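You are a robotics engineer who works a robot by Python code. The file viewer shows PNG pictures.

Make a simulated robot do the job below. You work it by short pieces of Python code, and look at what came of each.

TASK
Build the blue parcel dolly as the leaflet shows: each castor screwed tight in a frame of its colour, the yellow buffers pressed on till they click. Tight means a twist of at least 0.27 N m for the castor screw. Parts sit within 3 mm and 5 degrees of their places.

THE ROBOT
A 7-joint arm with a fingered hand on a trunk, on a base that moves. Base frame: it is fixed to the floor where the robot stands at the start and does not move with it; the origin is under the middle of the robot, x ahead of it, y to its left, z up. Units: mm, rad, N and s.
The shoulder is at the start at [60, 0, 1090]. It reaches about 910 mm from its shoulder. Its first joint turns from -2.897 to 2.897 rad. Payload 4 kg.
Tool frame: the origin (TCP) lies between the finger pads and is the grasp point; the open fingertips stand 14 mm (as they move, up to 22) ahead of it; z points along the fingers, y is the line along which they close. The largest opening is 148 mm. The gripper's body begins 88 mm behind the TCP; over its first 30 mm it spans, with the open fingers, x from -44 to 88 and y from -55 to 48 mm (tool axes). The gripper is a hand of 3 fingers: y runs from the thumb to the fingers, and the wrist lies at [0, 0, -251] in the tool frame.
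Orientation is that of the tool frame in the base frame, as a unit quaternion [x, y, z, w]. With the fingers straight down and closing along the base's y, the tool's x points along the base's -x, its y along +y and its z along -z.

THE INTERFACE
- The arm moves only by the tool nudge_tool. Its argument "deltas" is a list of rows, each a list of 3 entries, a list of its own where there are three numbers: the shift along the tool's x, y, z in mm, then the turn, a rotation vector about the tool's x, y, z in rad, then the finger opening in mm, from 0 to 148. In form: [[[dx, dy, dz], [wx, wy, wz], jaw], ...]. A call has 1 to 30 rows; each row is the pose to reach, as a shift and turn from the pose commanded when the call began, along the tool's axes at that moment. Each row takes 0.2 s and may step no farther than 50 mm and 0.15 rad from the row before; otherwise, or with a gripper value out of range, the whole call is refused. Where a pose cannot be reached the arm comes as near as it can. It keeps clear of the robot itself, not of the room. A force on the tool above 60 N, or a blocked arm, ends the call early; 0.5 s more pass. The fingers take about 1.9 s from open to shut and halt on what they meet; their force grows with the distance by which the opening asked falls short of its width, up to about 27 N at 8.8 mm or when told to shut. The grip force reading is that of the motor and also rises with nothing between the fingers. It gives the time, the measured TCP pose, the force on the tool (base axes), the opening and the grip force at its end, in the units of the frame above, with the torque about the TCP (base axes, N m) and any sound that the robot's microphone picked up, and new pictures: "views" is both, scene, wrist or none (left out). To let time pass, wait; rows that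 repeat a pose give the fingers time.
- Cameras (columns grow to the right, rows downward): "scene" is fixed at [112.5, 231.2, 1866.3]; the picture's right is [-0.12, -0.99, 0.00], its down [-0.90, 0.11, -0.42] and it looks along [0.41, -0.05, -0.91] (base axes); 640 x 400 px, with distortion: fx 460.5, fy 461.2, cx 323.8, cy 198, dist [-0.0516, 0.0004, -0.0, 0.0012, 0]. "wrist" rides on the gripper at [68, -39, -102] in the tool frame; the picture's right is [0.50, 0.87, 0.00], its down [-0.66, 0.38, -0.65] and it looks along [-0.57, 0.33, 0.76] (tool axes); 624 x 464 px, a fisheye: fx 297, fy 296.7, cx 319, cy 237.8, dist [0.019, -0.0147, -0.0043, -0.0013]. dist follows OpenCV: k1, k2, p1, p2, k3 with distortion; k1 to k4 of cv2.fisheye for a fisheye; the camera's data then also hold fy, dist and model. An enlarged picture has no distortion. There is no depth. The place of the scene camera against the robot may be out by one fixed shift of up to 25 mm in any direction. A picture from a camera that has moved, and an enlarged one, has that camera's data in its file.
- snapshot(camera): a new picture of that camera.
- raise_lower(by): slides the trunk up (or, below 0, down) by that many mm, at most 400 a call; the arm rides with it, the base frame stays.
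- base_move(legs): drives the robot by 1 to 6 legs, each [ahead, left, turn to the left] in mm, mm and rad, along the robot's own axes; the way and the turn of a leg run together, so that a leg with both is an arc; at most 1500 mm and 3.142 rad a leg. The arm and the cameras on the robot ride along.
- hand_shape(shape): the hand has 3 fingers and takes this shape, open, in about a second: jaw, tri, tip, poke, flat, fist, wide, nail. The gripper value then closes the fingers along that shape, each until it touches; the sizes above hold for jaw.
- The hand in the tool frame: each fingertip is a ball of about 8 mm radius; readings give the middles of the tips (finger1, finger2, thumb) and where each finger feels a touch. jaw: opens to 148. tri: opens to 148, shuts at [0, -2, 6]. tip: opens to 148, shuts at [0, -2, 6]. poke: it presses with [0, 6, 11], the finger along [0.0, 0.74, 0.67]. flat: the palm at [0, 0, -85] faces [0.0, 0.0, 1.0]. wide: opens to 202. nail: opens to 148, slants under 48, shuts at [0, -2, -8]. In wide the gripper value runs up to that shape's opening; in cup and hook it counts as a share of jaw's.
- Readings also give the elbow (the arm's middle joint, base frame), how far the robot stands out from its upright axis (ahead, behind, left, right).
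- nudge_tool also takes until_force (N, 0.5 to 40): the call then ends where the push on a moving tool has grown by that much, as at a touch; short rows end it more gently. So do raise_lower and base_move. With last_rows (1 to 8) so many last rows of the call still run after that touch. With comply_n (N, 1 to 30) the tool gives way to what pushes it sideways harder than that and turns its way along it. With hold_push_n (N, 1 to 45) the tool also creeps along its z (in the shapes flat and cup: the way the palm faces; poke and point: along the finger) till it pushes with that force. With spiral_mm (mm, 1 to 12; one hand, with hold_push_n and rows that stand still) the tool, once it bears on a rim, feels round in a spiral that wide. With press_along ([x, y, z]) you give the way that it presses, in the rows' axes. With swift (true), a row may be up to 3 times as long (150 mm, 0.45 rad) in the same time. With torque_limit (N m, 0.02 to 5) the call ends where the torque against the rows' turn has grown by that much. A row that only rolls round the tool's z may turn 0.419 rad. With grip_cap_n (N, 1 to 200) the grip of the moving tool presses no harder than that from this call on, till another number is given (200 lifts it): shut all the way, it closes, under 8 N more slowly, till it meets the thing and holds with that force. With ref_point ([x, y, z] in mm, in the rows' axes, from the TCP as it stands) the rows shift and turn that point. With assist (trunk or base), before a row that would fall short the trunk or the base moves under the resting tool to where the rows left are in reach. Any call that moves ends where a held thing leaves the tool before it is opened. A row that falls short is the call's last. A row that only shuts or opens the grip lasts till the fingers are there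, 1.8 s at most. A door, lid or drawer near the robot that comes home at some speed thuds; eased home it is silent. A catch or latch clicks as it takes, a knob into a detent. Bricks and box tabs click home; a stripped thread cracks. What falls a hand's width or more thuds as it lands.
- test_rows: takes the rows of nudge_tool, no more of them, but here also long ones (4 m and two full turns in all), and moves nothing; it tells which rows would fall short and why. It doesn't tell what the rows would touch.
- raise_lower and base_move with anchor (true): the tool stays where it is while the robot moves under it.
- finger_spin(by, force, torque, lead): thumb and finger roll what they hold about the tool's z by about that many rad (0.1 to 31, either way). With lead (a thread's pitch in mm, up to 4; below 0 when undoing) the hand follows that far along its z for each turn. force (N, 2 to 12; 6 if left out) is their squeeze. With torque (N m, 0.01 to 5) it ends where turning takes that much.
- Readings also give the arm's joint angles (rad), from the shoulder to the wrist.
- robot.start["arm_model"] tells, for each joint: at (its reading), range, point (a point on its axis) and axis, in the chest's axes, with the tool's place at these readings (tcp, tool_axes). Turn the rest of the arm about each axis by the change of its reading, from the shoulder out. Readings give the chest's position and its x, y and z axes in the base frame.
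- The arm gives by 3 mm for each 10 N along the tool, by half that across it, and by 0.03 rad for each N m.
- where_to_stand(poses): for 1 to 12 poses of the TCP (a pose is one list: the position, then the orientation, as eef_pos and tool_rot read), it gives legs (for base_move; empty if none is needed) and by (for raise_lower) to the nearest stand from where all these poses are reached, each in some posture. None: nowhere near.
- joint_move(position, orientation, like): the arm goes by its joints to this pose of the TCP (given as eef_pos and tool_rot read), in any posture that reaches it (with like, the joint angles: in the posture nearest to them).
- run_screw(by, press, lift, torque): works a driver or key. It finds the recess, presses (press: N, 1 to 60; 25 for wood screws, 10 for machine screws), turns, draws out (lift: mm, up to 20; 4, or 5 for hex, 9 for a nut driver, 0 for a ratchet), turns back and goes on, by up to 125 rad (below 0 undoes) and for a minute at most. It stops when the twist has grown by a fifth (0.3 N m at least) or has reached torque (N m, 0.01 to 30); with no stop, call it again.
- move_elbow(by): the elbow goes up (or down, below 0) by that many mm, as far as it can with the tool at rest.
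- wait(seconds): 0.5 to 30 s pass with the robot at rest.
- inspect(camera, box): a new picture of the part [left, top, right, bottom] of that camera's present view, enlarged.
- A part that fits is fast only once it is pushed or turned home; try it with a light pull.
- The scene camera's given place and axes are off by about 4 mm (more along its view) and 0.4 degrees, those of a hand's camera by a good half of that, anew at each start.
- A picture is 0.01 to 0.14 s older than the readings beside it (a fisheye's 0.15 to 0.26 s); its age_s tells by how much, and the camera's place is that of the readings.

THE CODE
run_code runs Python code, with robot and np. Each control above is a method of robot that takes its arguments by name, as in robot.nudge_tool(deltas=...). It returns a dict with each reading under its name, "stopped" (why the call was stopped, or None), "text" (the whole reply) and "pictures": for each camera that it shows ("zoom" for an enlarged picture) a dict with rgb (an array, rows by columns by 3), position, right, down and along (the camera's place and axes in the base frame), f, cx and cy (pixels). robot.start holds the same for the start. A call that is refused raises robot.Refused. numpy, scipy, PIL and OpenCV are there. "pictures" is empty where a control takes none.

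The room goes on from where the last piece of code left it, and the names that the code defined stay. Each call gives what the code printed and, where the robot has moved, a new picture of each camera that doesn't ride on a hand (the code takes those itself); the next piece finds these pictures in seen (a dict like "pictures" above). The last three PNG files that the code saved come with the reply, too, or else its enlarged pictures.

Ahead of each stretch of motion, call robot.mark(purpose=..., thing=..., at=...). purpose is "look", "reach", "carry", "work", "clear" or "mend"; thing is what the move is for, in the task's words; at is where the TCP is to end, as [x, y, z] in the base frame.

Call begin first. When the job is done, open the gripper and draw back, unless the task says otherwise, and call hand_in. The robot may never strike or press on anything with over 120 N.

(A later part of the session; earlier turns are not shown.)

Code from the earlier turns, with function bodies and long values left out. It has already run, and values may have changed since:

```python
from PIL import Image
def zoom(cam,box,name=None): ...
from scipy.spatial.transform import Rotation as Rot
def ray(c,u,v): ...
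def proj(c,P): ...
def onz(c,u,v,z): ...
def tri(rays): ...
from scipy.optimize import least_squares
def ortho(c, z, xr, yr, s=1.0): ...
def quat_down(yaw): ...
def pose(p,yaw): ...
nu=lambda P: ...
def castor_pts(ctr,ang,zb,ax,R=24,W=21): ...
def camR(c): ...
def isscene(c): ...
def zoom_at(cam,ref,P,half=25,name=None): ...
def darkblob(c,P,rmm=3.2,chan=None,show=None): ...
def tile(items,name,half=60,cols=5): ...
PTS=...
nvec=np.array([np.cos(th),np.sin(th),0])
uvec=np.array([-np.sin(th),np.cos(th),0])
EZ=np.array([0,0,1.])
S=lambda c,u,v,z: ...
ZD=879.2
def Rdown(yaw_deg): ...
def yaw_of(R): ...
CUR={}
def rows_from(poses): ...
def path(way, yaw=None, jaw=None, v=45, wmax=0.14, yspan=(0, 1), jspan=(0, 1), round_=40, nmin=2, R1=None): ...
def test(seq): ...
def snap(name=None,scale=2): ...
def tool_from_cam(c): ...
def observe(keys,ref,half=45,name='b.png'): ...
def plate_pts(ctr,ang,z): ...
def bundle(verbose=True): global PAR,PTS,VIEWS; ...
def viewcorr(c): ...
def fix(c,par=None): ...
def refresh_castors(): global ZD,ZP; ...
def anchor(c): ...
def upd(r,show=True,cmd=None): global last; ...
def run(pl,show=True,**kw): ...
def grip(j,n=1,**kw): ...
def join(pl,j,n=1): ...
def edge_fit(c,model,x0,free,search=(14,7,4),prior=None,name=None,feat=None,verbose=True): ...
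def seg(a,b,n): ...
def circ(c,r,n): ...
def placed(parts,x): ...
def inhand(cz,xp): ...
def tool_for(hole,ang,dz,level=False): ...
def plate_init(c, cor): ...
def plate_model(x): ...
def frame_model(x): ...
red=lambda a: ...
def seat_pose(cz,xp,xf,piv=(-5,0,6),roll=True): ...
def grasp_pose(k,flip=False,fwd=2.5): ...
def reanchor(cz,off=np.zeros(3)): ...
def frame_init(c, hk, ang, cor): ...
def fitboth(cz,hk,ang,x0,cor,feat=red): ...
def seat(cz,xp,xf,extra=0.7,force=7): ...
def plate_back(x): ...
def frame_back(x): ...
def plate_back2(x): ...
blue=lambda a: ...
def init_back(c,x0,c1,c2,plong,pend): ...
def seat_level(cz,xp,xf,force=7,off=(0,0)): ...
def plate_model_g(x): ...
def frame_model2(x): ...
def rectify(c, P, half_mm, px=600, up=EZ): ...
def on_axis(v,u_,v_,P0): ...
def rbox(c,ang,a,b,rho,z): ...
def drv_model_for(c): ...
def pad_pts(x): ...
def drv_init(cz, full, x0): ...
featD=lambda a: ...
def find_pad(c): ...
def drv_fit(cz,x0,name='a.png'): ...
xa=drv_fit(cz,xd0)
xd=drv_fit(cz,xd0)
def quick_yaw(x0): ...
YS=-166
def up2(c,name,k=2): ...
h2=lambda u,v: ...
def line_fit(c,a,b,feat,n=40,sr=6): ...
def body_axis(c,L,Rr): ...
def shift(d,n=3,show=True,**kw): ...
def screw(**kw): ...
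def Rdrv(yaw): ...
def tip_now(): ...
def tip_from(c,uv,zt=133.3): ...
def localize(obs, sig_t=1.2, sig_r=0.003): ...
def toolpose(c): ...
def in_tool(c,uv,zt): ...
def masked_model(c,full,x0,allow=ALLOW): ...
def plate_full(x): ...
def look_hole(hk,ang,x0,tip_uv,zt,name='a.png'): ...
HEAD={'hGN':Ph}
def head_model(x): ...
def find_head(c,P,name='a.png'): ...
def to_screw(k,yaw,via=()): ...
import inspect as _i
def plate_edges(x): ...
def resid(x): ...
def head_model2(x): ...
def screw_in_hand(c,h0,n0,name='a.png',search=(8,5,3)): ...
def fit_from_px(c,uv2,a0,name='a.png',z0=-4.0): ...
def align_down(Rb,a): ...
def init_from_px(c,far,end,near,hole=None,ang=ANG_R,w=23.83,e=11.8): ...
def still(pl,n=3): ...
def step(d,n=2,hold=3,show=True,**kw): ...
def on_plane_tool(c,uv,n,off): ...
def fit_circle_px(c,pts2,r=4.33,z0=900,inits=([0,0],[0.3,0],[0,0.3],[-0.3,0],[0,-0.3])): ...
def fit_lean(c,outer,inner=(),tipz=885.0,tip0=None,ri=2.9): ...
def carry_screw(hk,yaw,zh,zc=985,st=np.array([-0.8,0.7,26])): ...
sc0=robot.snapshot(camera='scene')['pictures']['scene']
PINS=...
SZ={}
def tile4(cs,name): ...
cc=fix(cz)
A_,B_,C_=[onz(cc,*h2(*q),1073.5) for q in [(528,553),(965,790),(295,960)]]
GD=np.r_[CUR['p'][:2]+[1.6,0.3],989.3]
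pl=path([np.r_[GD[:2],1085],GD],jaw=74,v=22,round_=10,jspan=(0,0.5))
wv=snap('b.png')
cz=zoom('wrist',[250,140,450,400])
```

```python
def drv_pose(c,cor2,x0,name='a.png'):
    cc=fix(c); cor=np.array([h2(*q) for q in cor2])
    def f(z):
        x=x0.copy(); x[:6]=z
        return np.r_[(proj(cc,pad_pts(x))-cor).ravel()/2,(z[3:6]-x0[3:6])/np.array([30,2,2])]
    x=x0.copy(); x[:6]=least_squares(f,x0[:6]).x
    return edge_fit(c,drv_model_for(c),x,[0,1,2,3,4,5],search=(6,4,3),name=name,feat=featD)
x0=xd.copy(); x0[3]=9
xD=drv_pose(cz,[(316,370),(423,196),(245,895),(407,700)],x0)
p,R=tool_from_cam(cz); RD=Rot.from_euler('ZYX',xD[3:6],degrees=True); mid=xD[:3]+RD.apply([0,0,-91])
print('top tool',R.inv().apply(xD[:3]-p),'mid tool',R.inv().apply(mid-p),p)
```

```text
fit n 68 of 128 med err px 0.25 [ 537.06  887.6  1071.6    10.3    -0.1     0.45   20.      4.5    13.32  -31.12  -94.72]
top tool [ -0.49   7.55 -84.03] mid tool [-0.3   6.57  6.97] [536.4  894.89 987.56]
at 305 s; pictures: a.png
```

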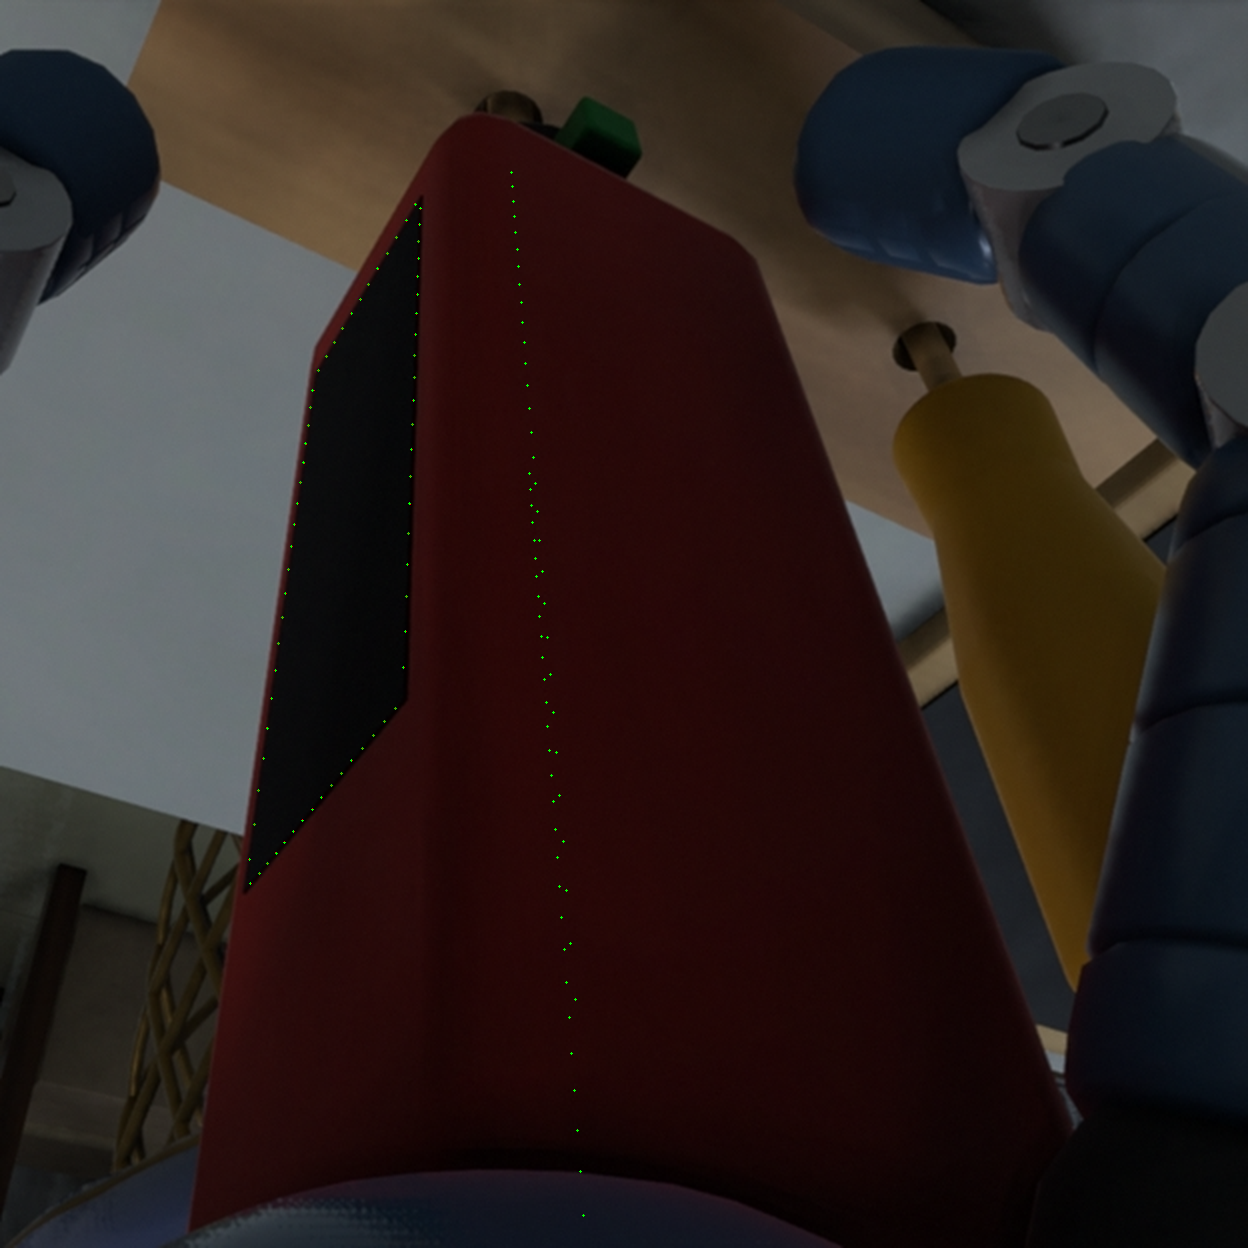

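```python
p0=CUR['p'].copy(); Rc=CUR['R']; p1=p0+Rc.apply([-0.3,10.3,0])
r=run(([(p0+(p1-p0)*0.3+EZ*1.0,Rc,74),(p0+(p1-p0)*0.8+EZ*1.0,Rc,70),(p1+EZ*0.3,Rc,66),(p1,Rc,62),(p1,Rc,0),(p1,Rc,0)],CUR['yaw'],0),grip_cap_n=200)
cz=zoom('wrist',[250,140,450,400]); up2(cz,'b.png')
```

```text
clock: 308.5
eef_pos: [536.7, 884.7, 986.5]
wrist_force: [-1.1, 1.9, 0.2]
mean force: [-0.1, 1.07, -0.13]
wrist_torque: [0.14, 0.01, 0.0]
opening: 45.0
grasp_force: 26.3
fingertips: [[27.0, 13.1, 5.4], [-25.4, 13.3, 4.8], [-0.3, -27.8, 4.6]]
touch: [[22.3, 14.2, 4.6], [-19.7, 13.3, 4.9], [0.2, -24.2, 5.3]]
joint angles: [-1.073, 0.965, -0.641, 1.115, 0.552, 1.222, 1.885]
yaw meas -171.28 tilt [0. 0.] meas-cmd [-0.73  0.76 -2.8 ] stopped None
at 309 s; pictures: scene, b.png
```

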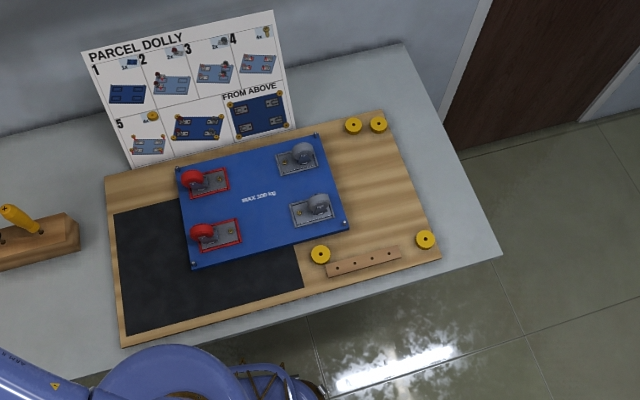

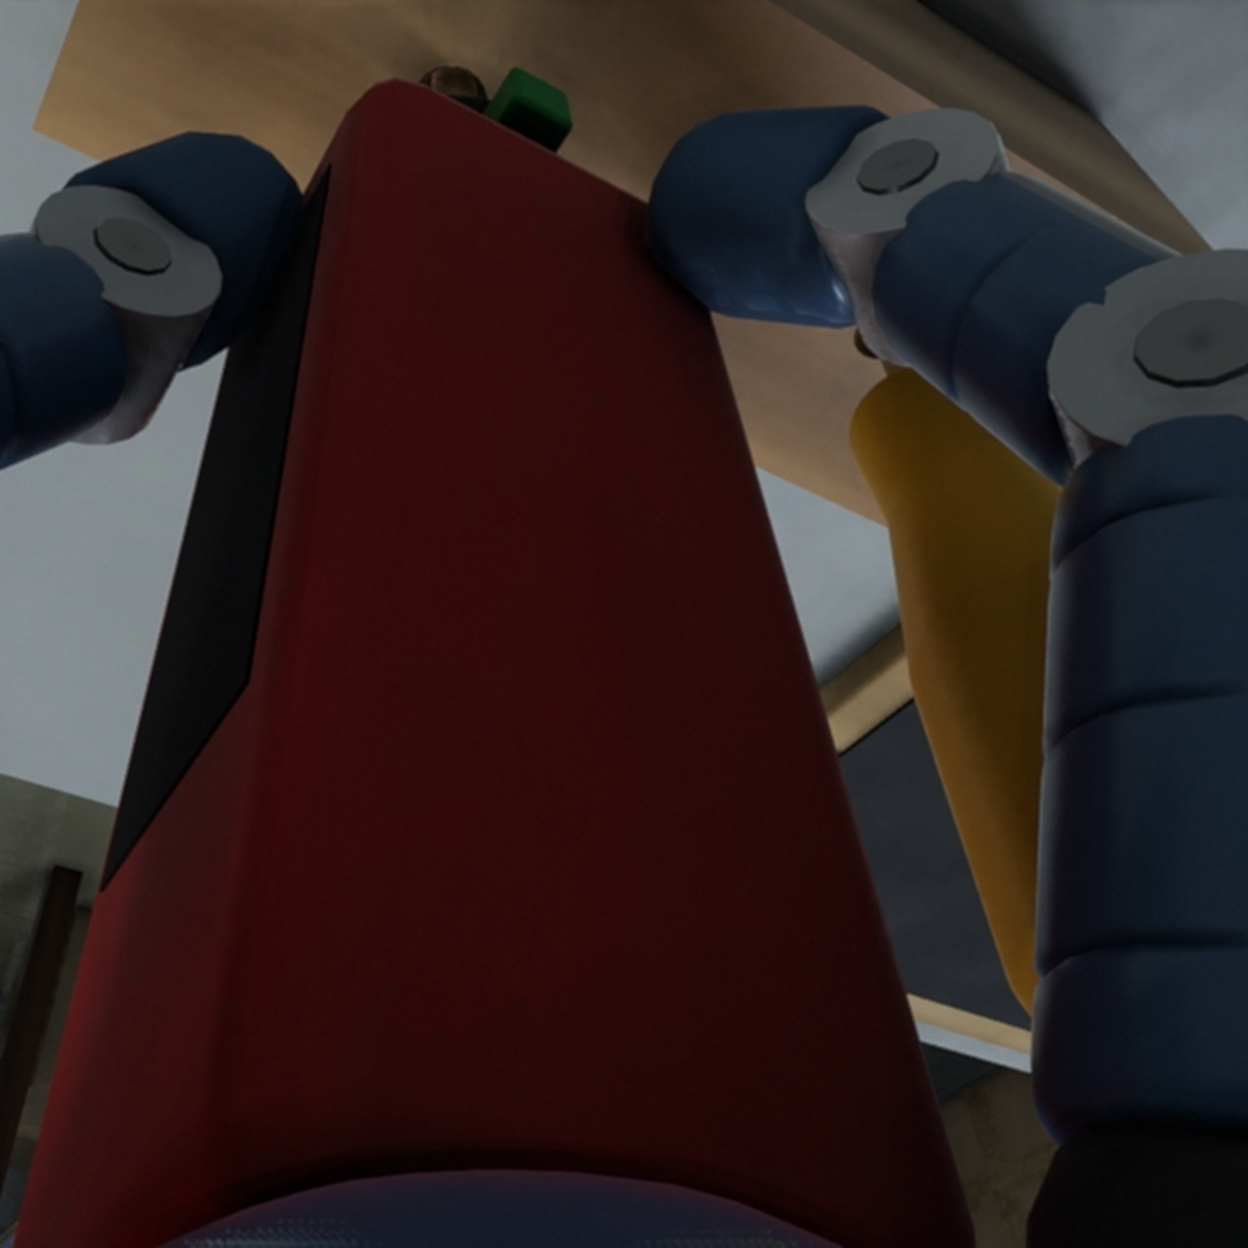

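```python
GRIPD=CUR['p'].copy()
TIP=np.array([0.0,-2.5,133.3]); Rw=Rdown(YS)
g=np.r_[HEAD['hRN'][:2]+[0.8,0.3],893+16]-Rw.apply(TIP)
p0=CUR['p'].copy()
pre=[(p0+EZ*dz,CUR['R'],0) for dz in (4,14,30,50,70)]
CUR['p']=p0+EZ*70
pl=path([np.r_[p0[:2],1095],np.r_[(nvec*565+uvec*775)[:2],1098],np.r_[g[:2],1098],g],yaw=YS,round_=40,v=40)
CUR['p']=p0
pl=still((pre+pl[0],pl[1],pl[2]),3)
t=robot.test_rows(deltas=rows_from(pl[0][:30]))['text']; print(len(pl[0]),t); assert t.startswith('every')
robot.mark(purpose='carry',thing='power driver',at=[float(a) for a in g])
r=run(pl)
cz=zoom('wrist',[280,80,360,160]); up2(cz,'b.png')
sz=zoom_at('scene',sc0,np.r_[PTS['hRN'][:2],900],half=12,name='a.png')
wv=snap('c.png')
```

```text
28 every row is in reach
fingertips at the last pose, as now bent (base frame): [[542.0, 381.0, 1038.0], [493.0, 370.0, 1038.0], [507.0, 416.0, 1038.0]]
clock: 314.6
eef_pos: [514.4, 388.5, 1042.9]
wrist_force: [0.3, -0.9, -2.5]
mean force: [-0.08, -0.09, -3.22]
wrist_torque: [-0.02, 0.0, -0.03]
opening: 43.9
grasp_force: 27.0
fingertips: [[25.5, 15.6, 5.2], [-25.7, 14.3, 4.6], [0.3, -26.0, 5.3]]
touch: [[21.8, 14.7, 4.8], [-19.9, 14.4, 5.1], [-0.7, -21.6, 5.3]]
joint angles: [-0.51, 0.457, -0.902, 1.904, 0.428, 0.984, 0.745]
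yaw meas -166.33 tilt [ 0.01 -0.11] meas-cmd [0.2  0.51 0.6 ] stopped None
at 315 s; pictures: scene, b.png, a.png, c.png
```

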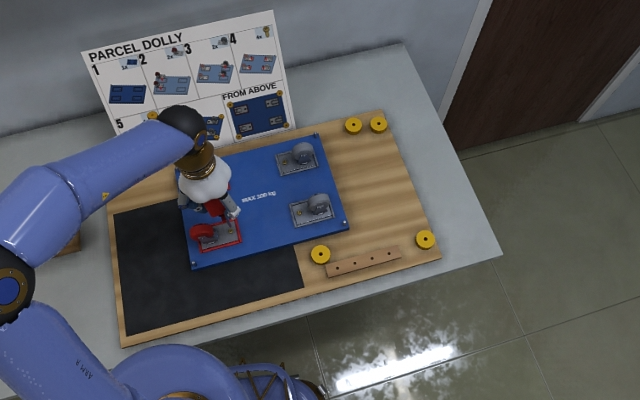

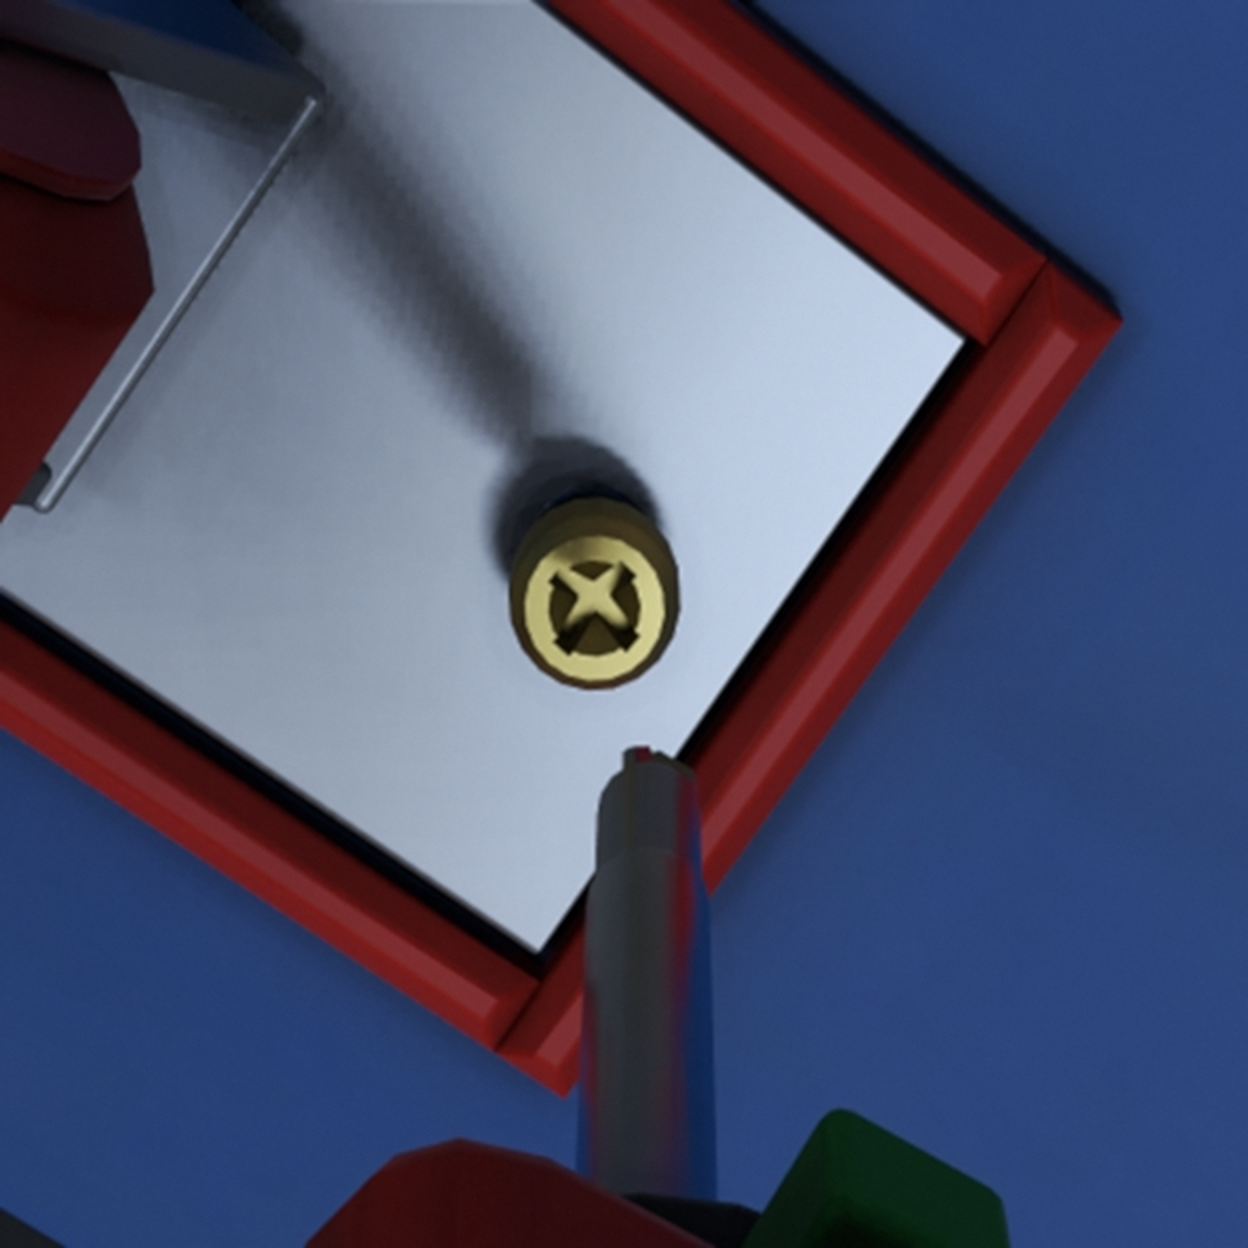

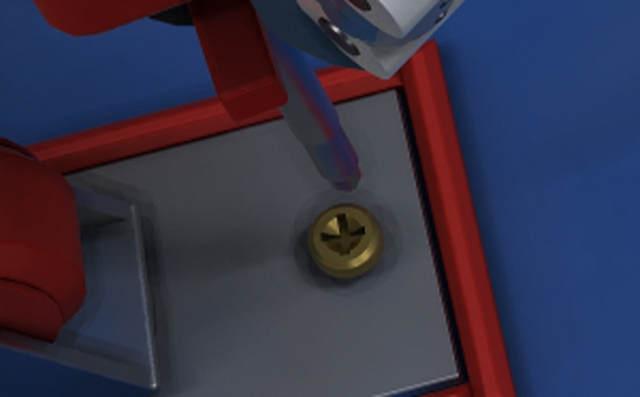

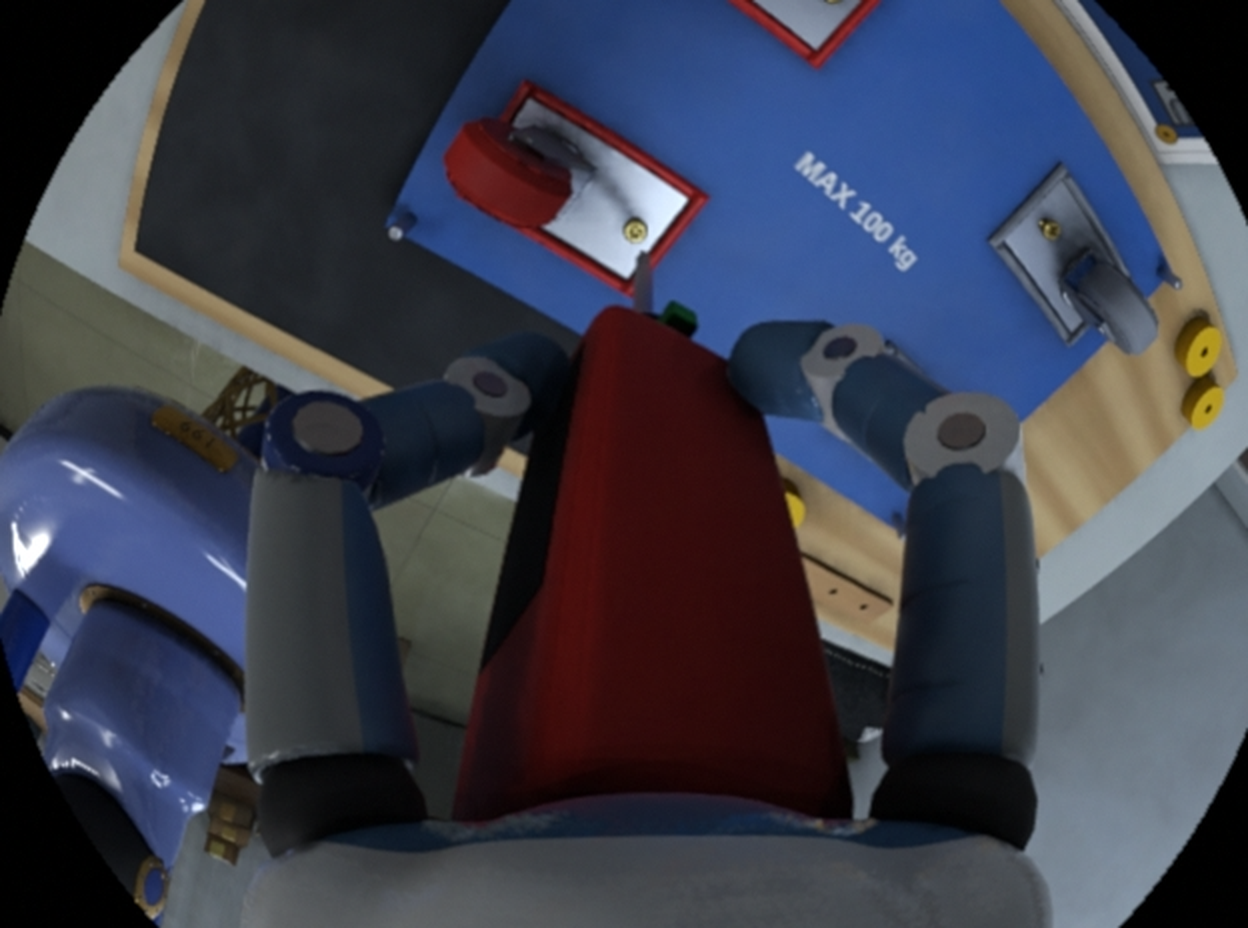

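```python
def tip_vs_head(cz,sz,tw,ts,hw,hs):
    T_,e1=tri([ray(fix(sz),*ts),ray(fix(cz),*h2(*tw))]); H_,e2=tri([ray(fix(sz),*hs),ray(fix(cz),*h2(*hw))])
    p,R=tool_from_cam(cz); print('tip',T_,e1,'tool',R.inv().apply(T_-p),'head',H_,e2,'head-tip',H_-T_); return H_-T_
d_=tip_vs_head(cz,sz,(647,780),(350,188),(595,609),(343,234))
czb=zoom('wrist',[250,140,450,400]); up2(czb,'a.png')
szb=zoom_at('scene',sc0,np.r_[PTS['hRN'][:2],900],half=6); up2(szb,'b.png')
czt=zoom('wrist',[305,105,335,135]); up2(czt,'c.png')
```

```text
tip [513.01 385.55 910.32] [0.35, 0.35] tool [ -1.87   1.53 131.82] head [513.64 390.22 891.13] [0.15, 0.15] head-tip [  0.63   4.67 -19.2 ]
at 315 s; pictures: a.png, b.png, c.png
```

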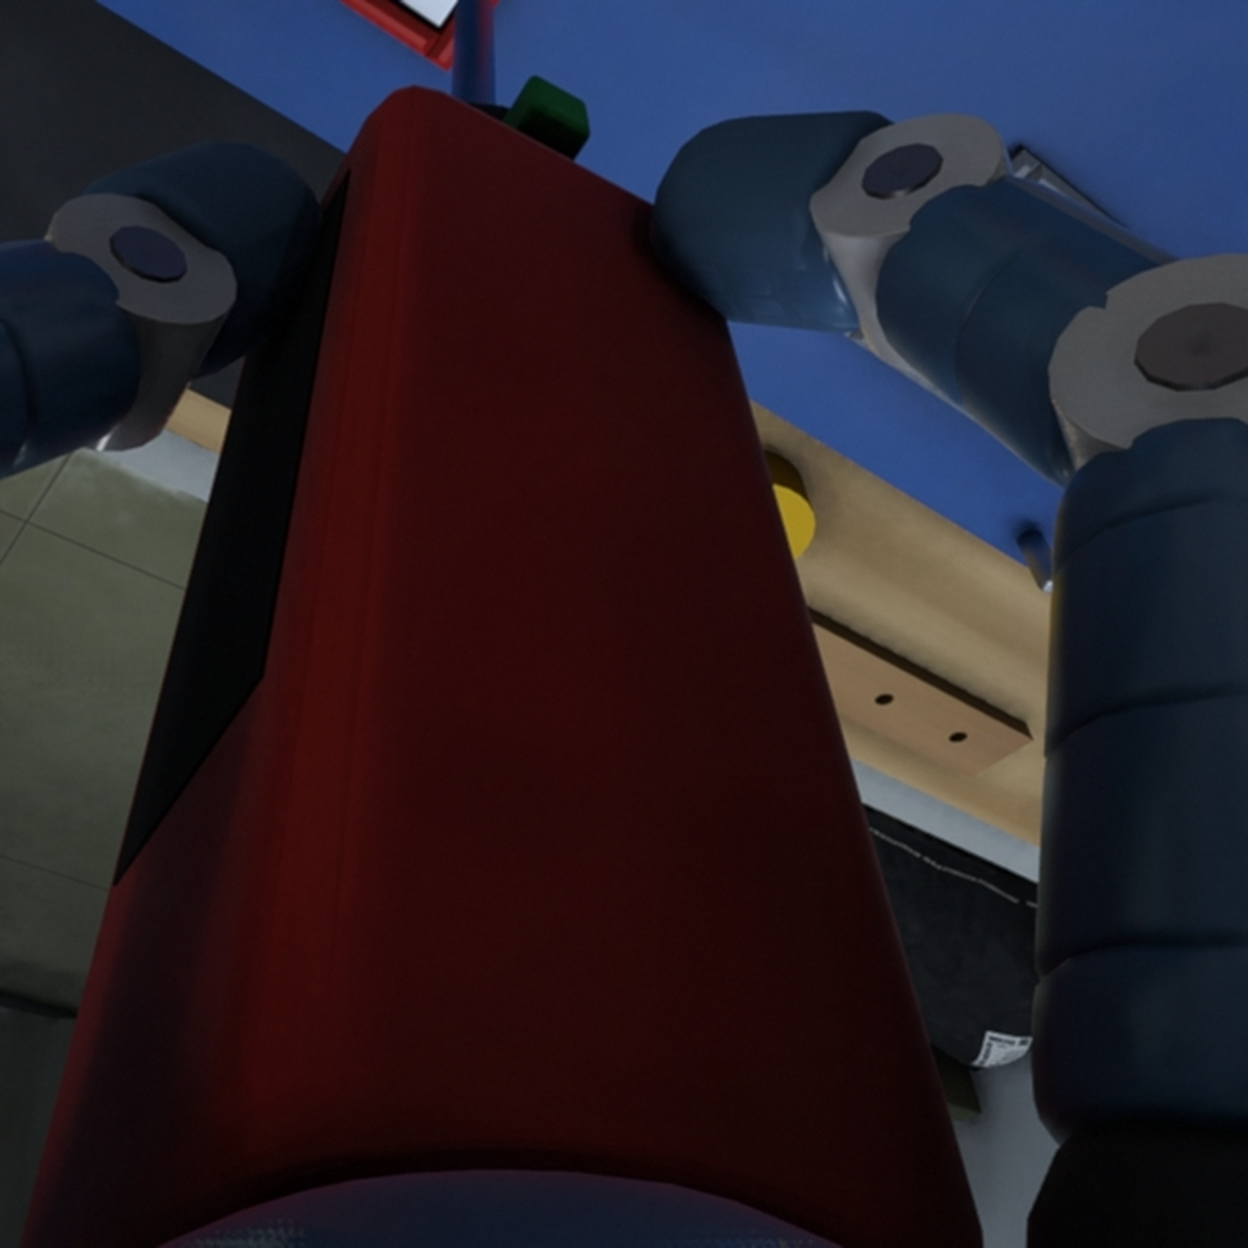

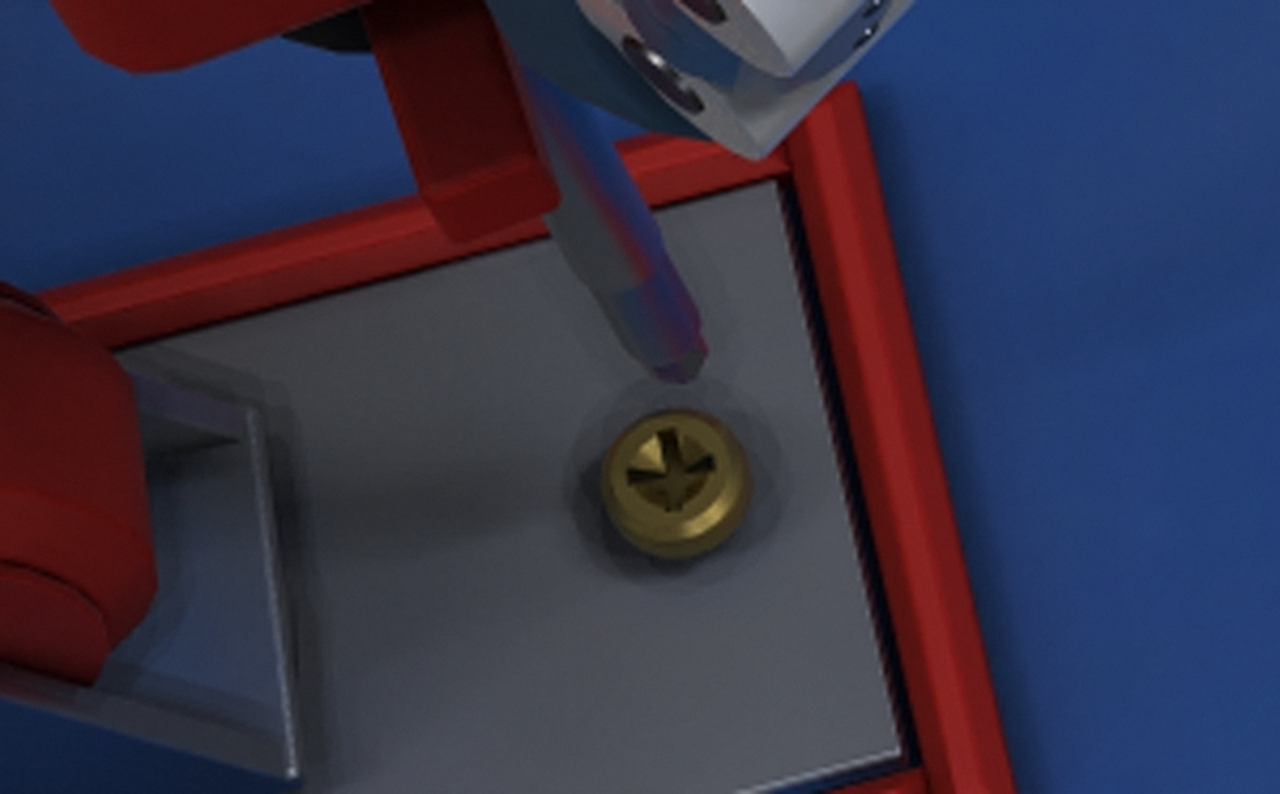

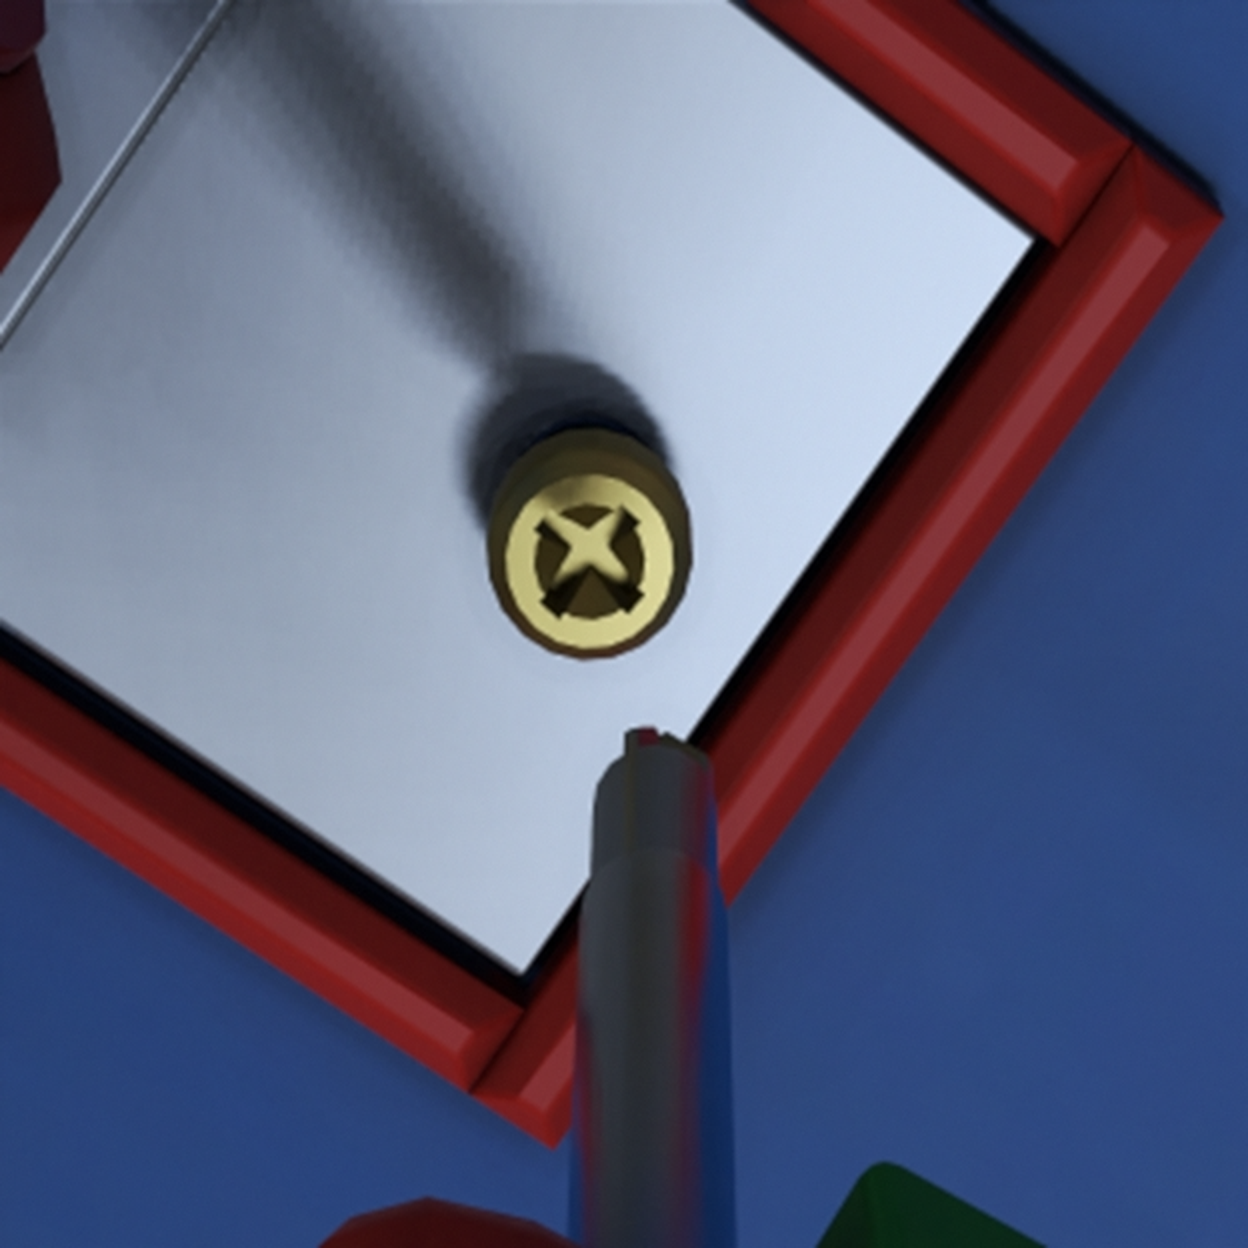

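```python
d_=tip_vs_head(czt,szb,(655,803),h2(661,322),(590,561),h2(671,469))
x0=xD.copy(); p,R=tool_from_cam(czb); x0[:3]=p+R.apply([0,-3,-85]); x0[3]=14
xD2=drv_pose(czb,[(228,418),(349,176),(114,887),(263,679)],x0)
RD=Rot.from_euler('ZYX',xD2[3:6],degrees=True)
print('top tool',R.inv().apply(xD2[:3]-p),'mid',R.inv().apply(xD2[:3]+RD.apply([0,0,-91])-p),'axis tool',R.inv().apply(RD.apply([0,0,-1])))
ax_b,_,_=body_axis(czb,[h2(205,500),h2(25,1230)],[h2(735,350),h2(975,1200)]); print(ax_b,R.inv().apply(ax_b))
```

```text
tip [514.06 386.04 918.32] [0.02, 0.02] tool [ -0.75   1.32 123.82] head [513.7  390.25 891.12] [0.13, 0.13] head-tip [ -0.35   4.2  -27.21]
fit n 68 of 128 med err px 0.19 [ 512.33  390.33 1127.76   14.36    1.45   -1.3    20.      4.5    13.32  -31.12  -94.72]
top tool [ -1.83  -2.69 -85.62] mid [-3.93 -0.84  5.33] axis tool [-0.02  0.02  1.  ]
[-0.01 -0.03 -1.  ] [-0.02  0.03  1.  ]
at 315 s; pictures: a.png
```

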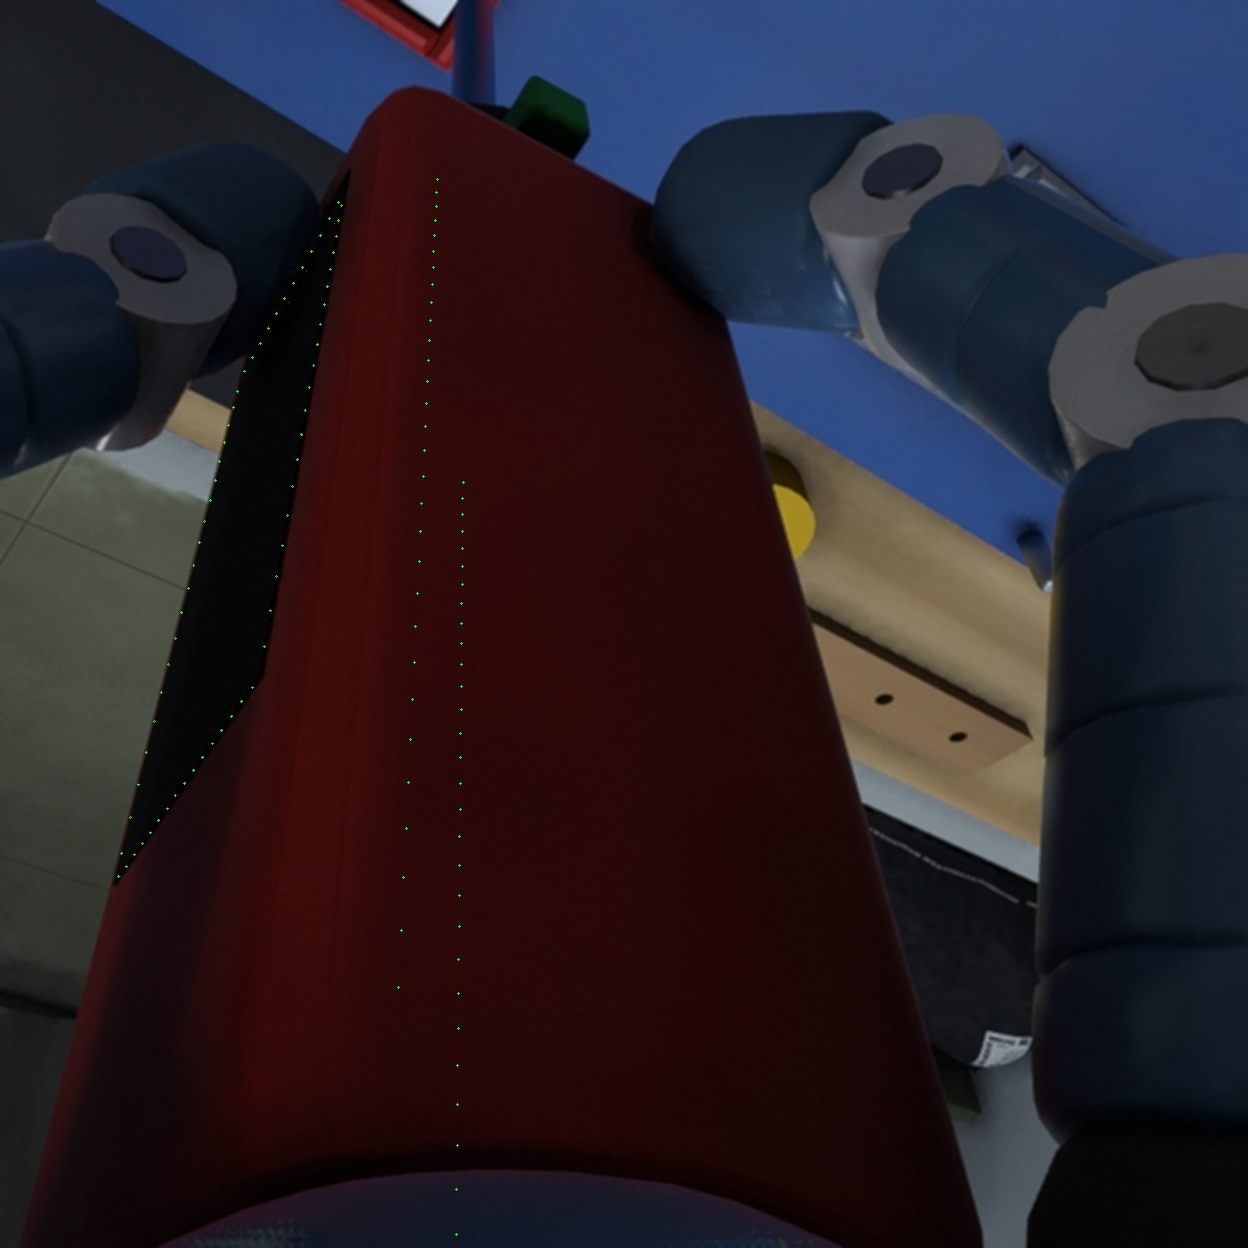

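```python
robot.mark(purpose='work',thing='castor screw',at=[float(a) for a in CUR['p']+[-0.2,4.35,-27]])
r=step([-0.2,4.35,-14.5],n=4,hold=3)
def look_bit(hk):
    czt=zoom('wrist',[305,105,335,135]); szb=zoom_at('scene',sc0,np.r_[PTS[hk][:2],895],half=6)
    up2(czt,'c.png'); up2(szb,'b.png'); return czt,szb
czt,szb=look_bit('hRN')
```

```text
clock: 316.1
eef_pos: [513.9, 393.1, 1029.2]
wrist_force: [-0.5, 0.2, -2.9]
mean force: [0.0, 0.02, -3.39]
wrist_torque: [0.02, 0.03, 0.01]
opening: 44.1
grasp_force: 27.3
fingertips: [[25.5, 15.6, 5.2], [-25.7, 14.3, 4.6], [0.3, -26.0, 5.3]]
touch: [[21.5, 15.3, 4.2], [-19.9, 13.6, 5.3], [0.2, -21.2, 4.9]]
joint angles: [-0.504, 0.476, -0.883, 1.925, 0.45, 0.949, 0.74]
yaw meas -166.33 tilt [ 0.01 -0.11] meas-cmd [-0.1   0.76  1.4 ] stopped None
at 316 s; pictures: scene, c.png, b.png
```

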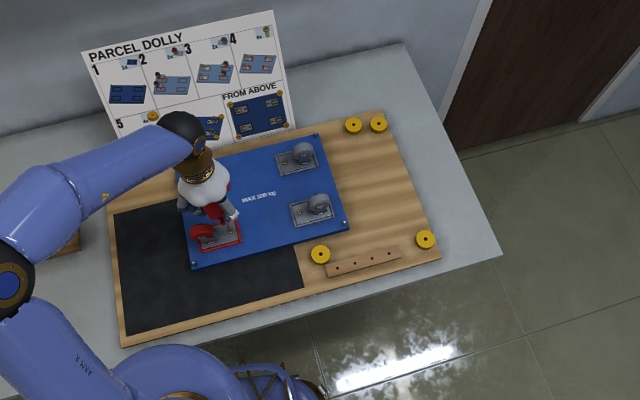

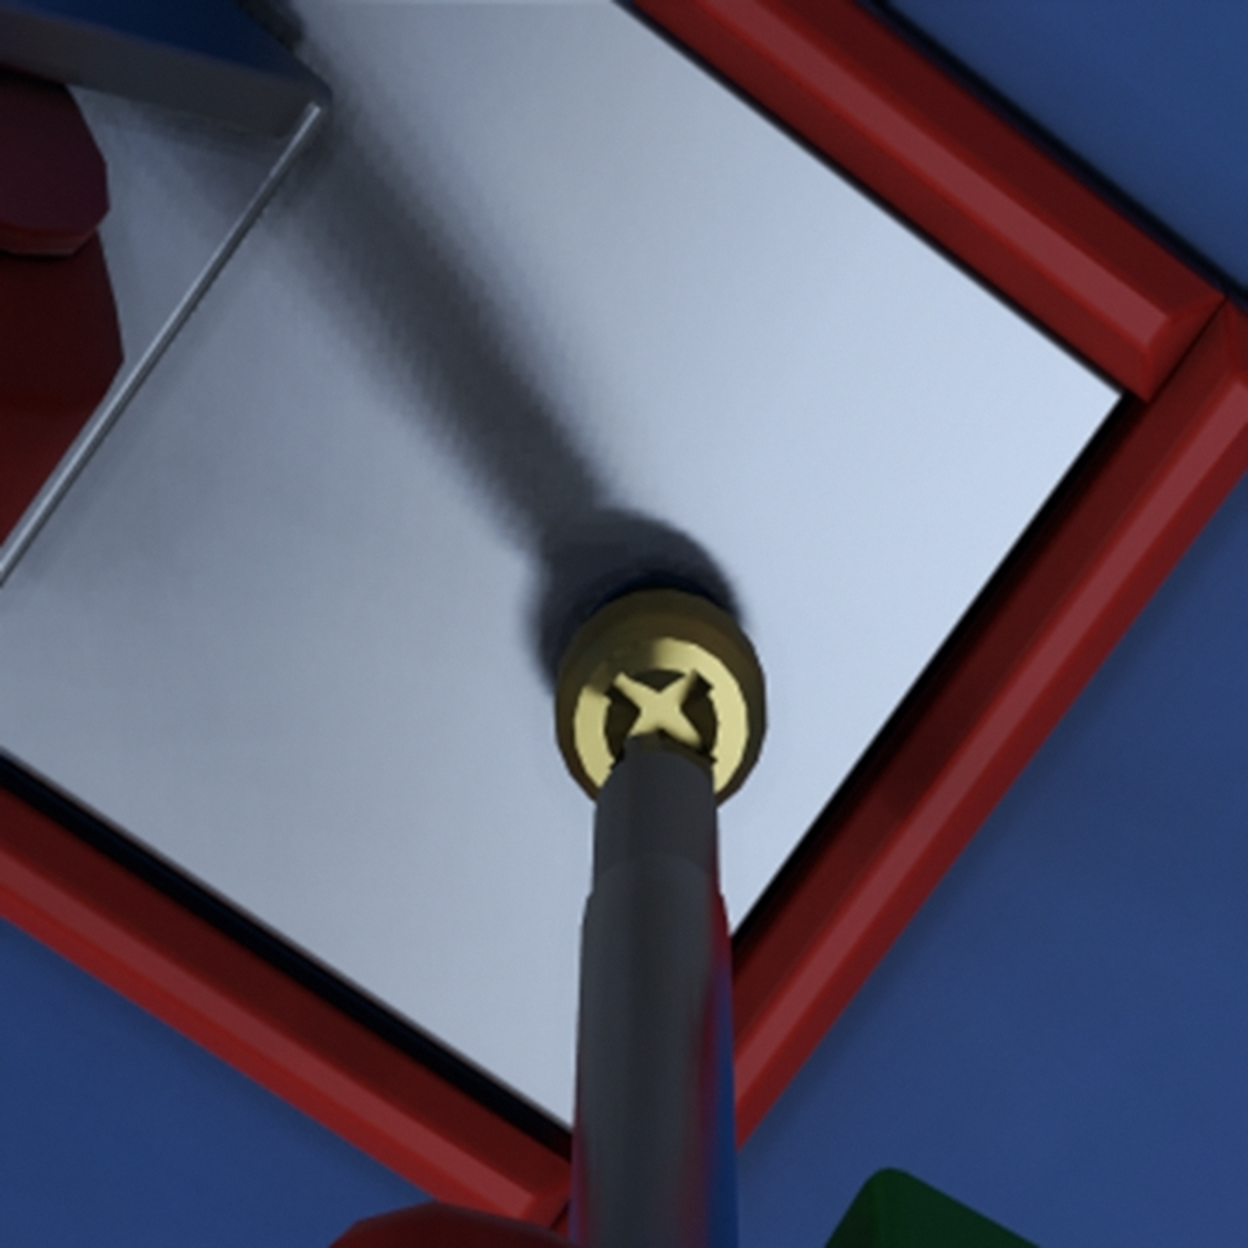

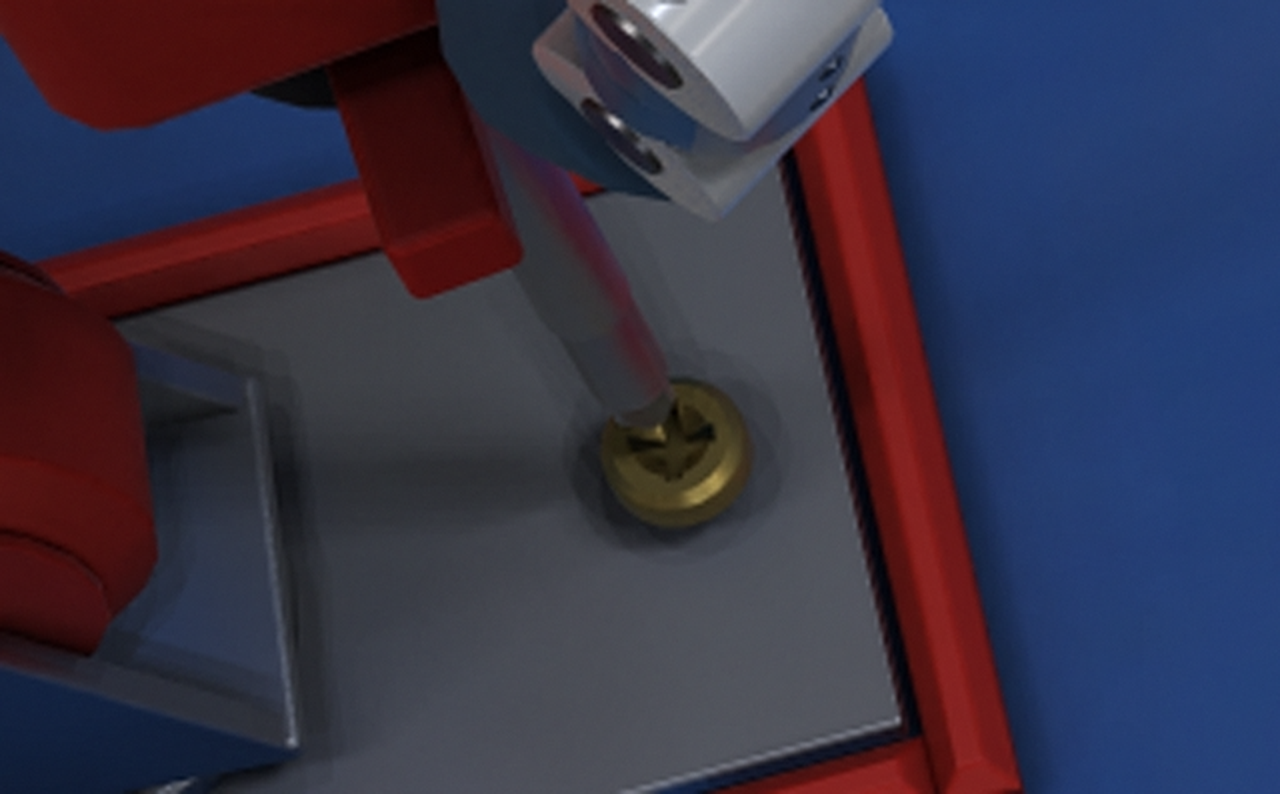

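```python
d_=tip_vs_head(czt,szb,(656,810),h2(627,372),(661,727),h2(671,438))
if np.linalg.norm(d_[:2])<1.2:
    r=screw(by=90,press=13)
    czt,szb=look_bit('hRN')
```

```text
tip [513.71 390.9  904.87] [0.15, 0.15] tool [ -1.11   1.44 124.04] head [513.5  390.15 891.66] [0.13, 0.13] head-tip [ -0.21  -0.75 -13.21]
Traceback (most recent call last):
  File "code152", line 3, in <module>
    r=screw(by=90,press=13)
  File "code70", line 5, in screw
    r=robot.run_screw(**kw); upd(r); return r
Refused: null is not a number from 0 to 20
at 316 s; pictures: none, as the robot has not moved
```

```python
try:
    r=screw(by=90,press=13,lift=4)
except robot.Refused as e:
    print('refused',e); r=screw(by=90,press=13,lift=4,torque=0.6)
czt,szb=look_bit('hRN')
```

```text
clock: 342.1
eef_pos: [507.5, 399.1, 1018.3]
wrist_force: [0.3, 0.0, -3.3]
wrist_torque: [0.0, 0.01, -0.01]
opening: 43.3
grasp_force: 27.0
fingertips: [[29.4, 7.1, 4.8], [-22.6, 12.8, 3.7], [0.5, -24.3, 3.6]]
touch: [[24.5, 8.4, 5.3], [-17.3, 13.1, 3.9], [1.7, -20.4, 4.2]]
joint angles: [-0.552, 0.452, -0.881, 1.997, 0.428, 0.855, 0.759]
turned: 0.0
stopped: the bit climbs out: the screw is home, or wants a harder push
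yaw meas -165.43 tilt [ 1.51 -1.88] meas-cmd None stopped the bit climbs out: the screw is home, or wants a harder push
at 342 s; pictures: scene, c.png, b.png
```

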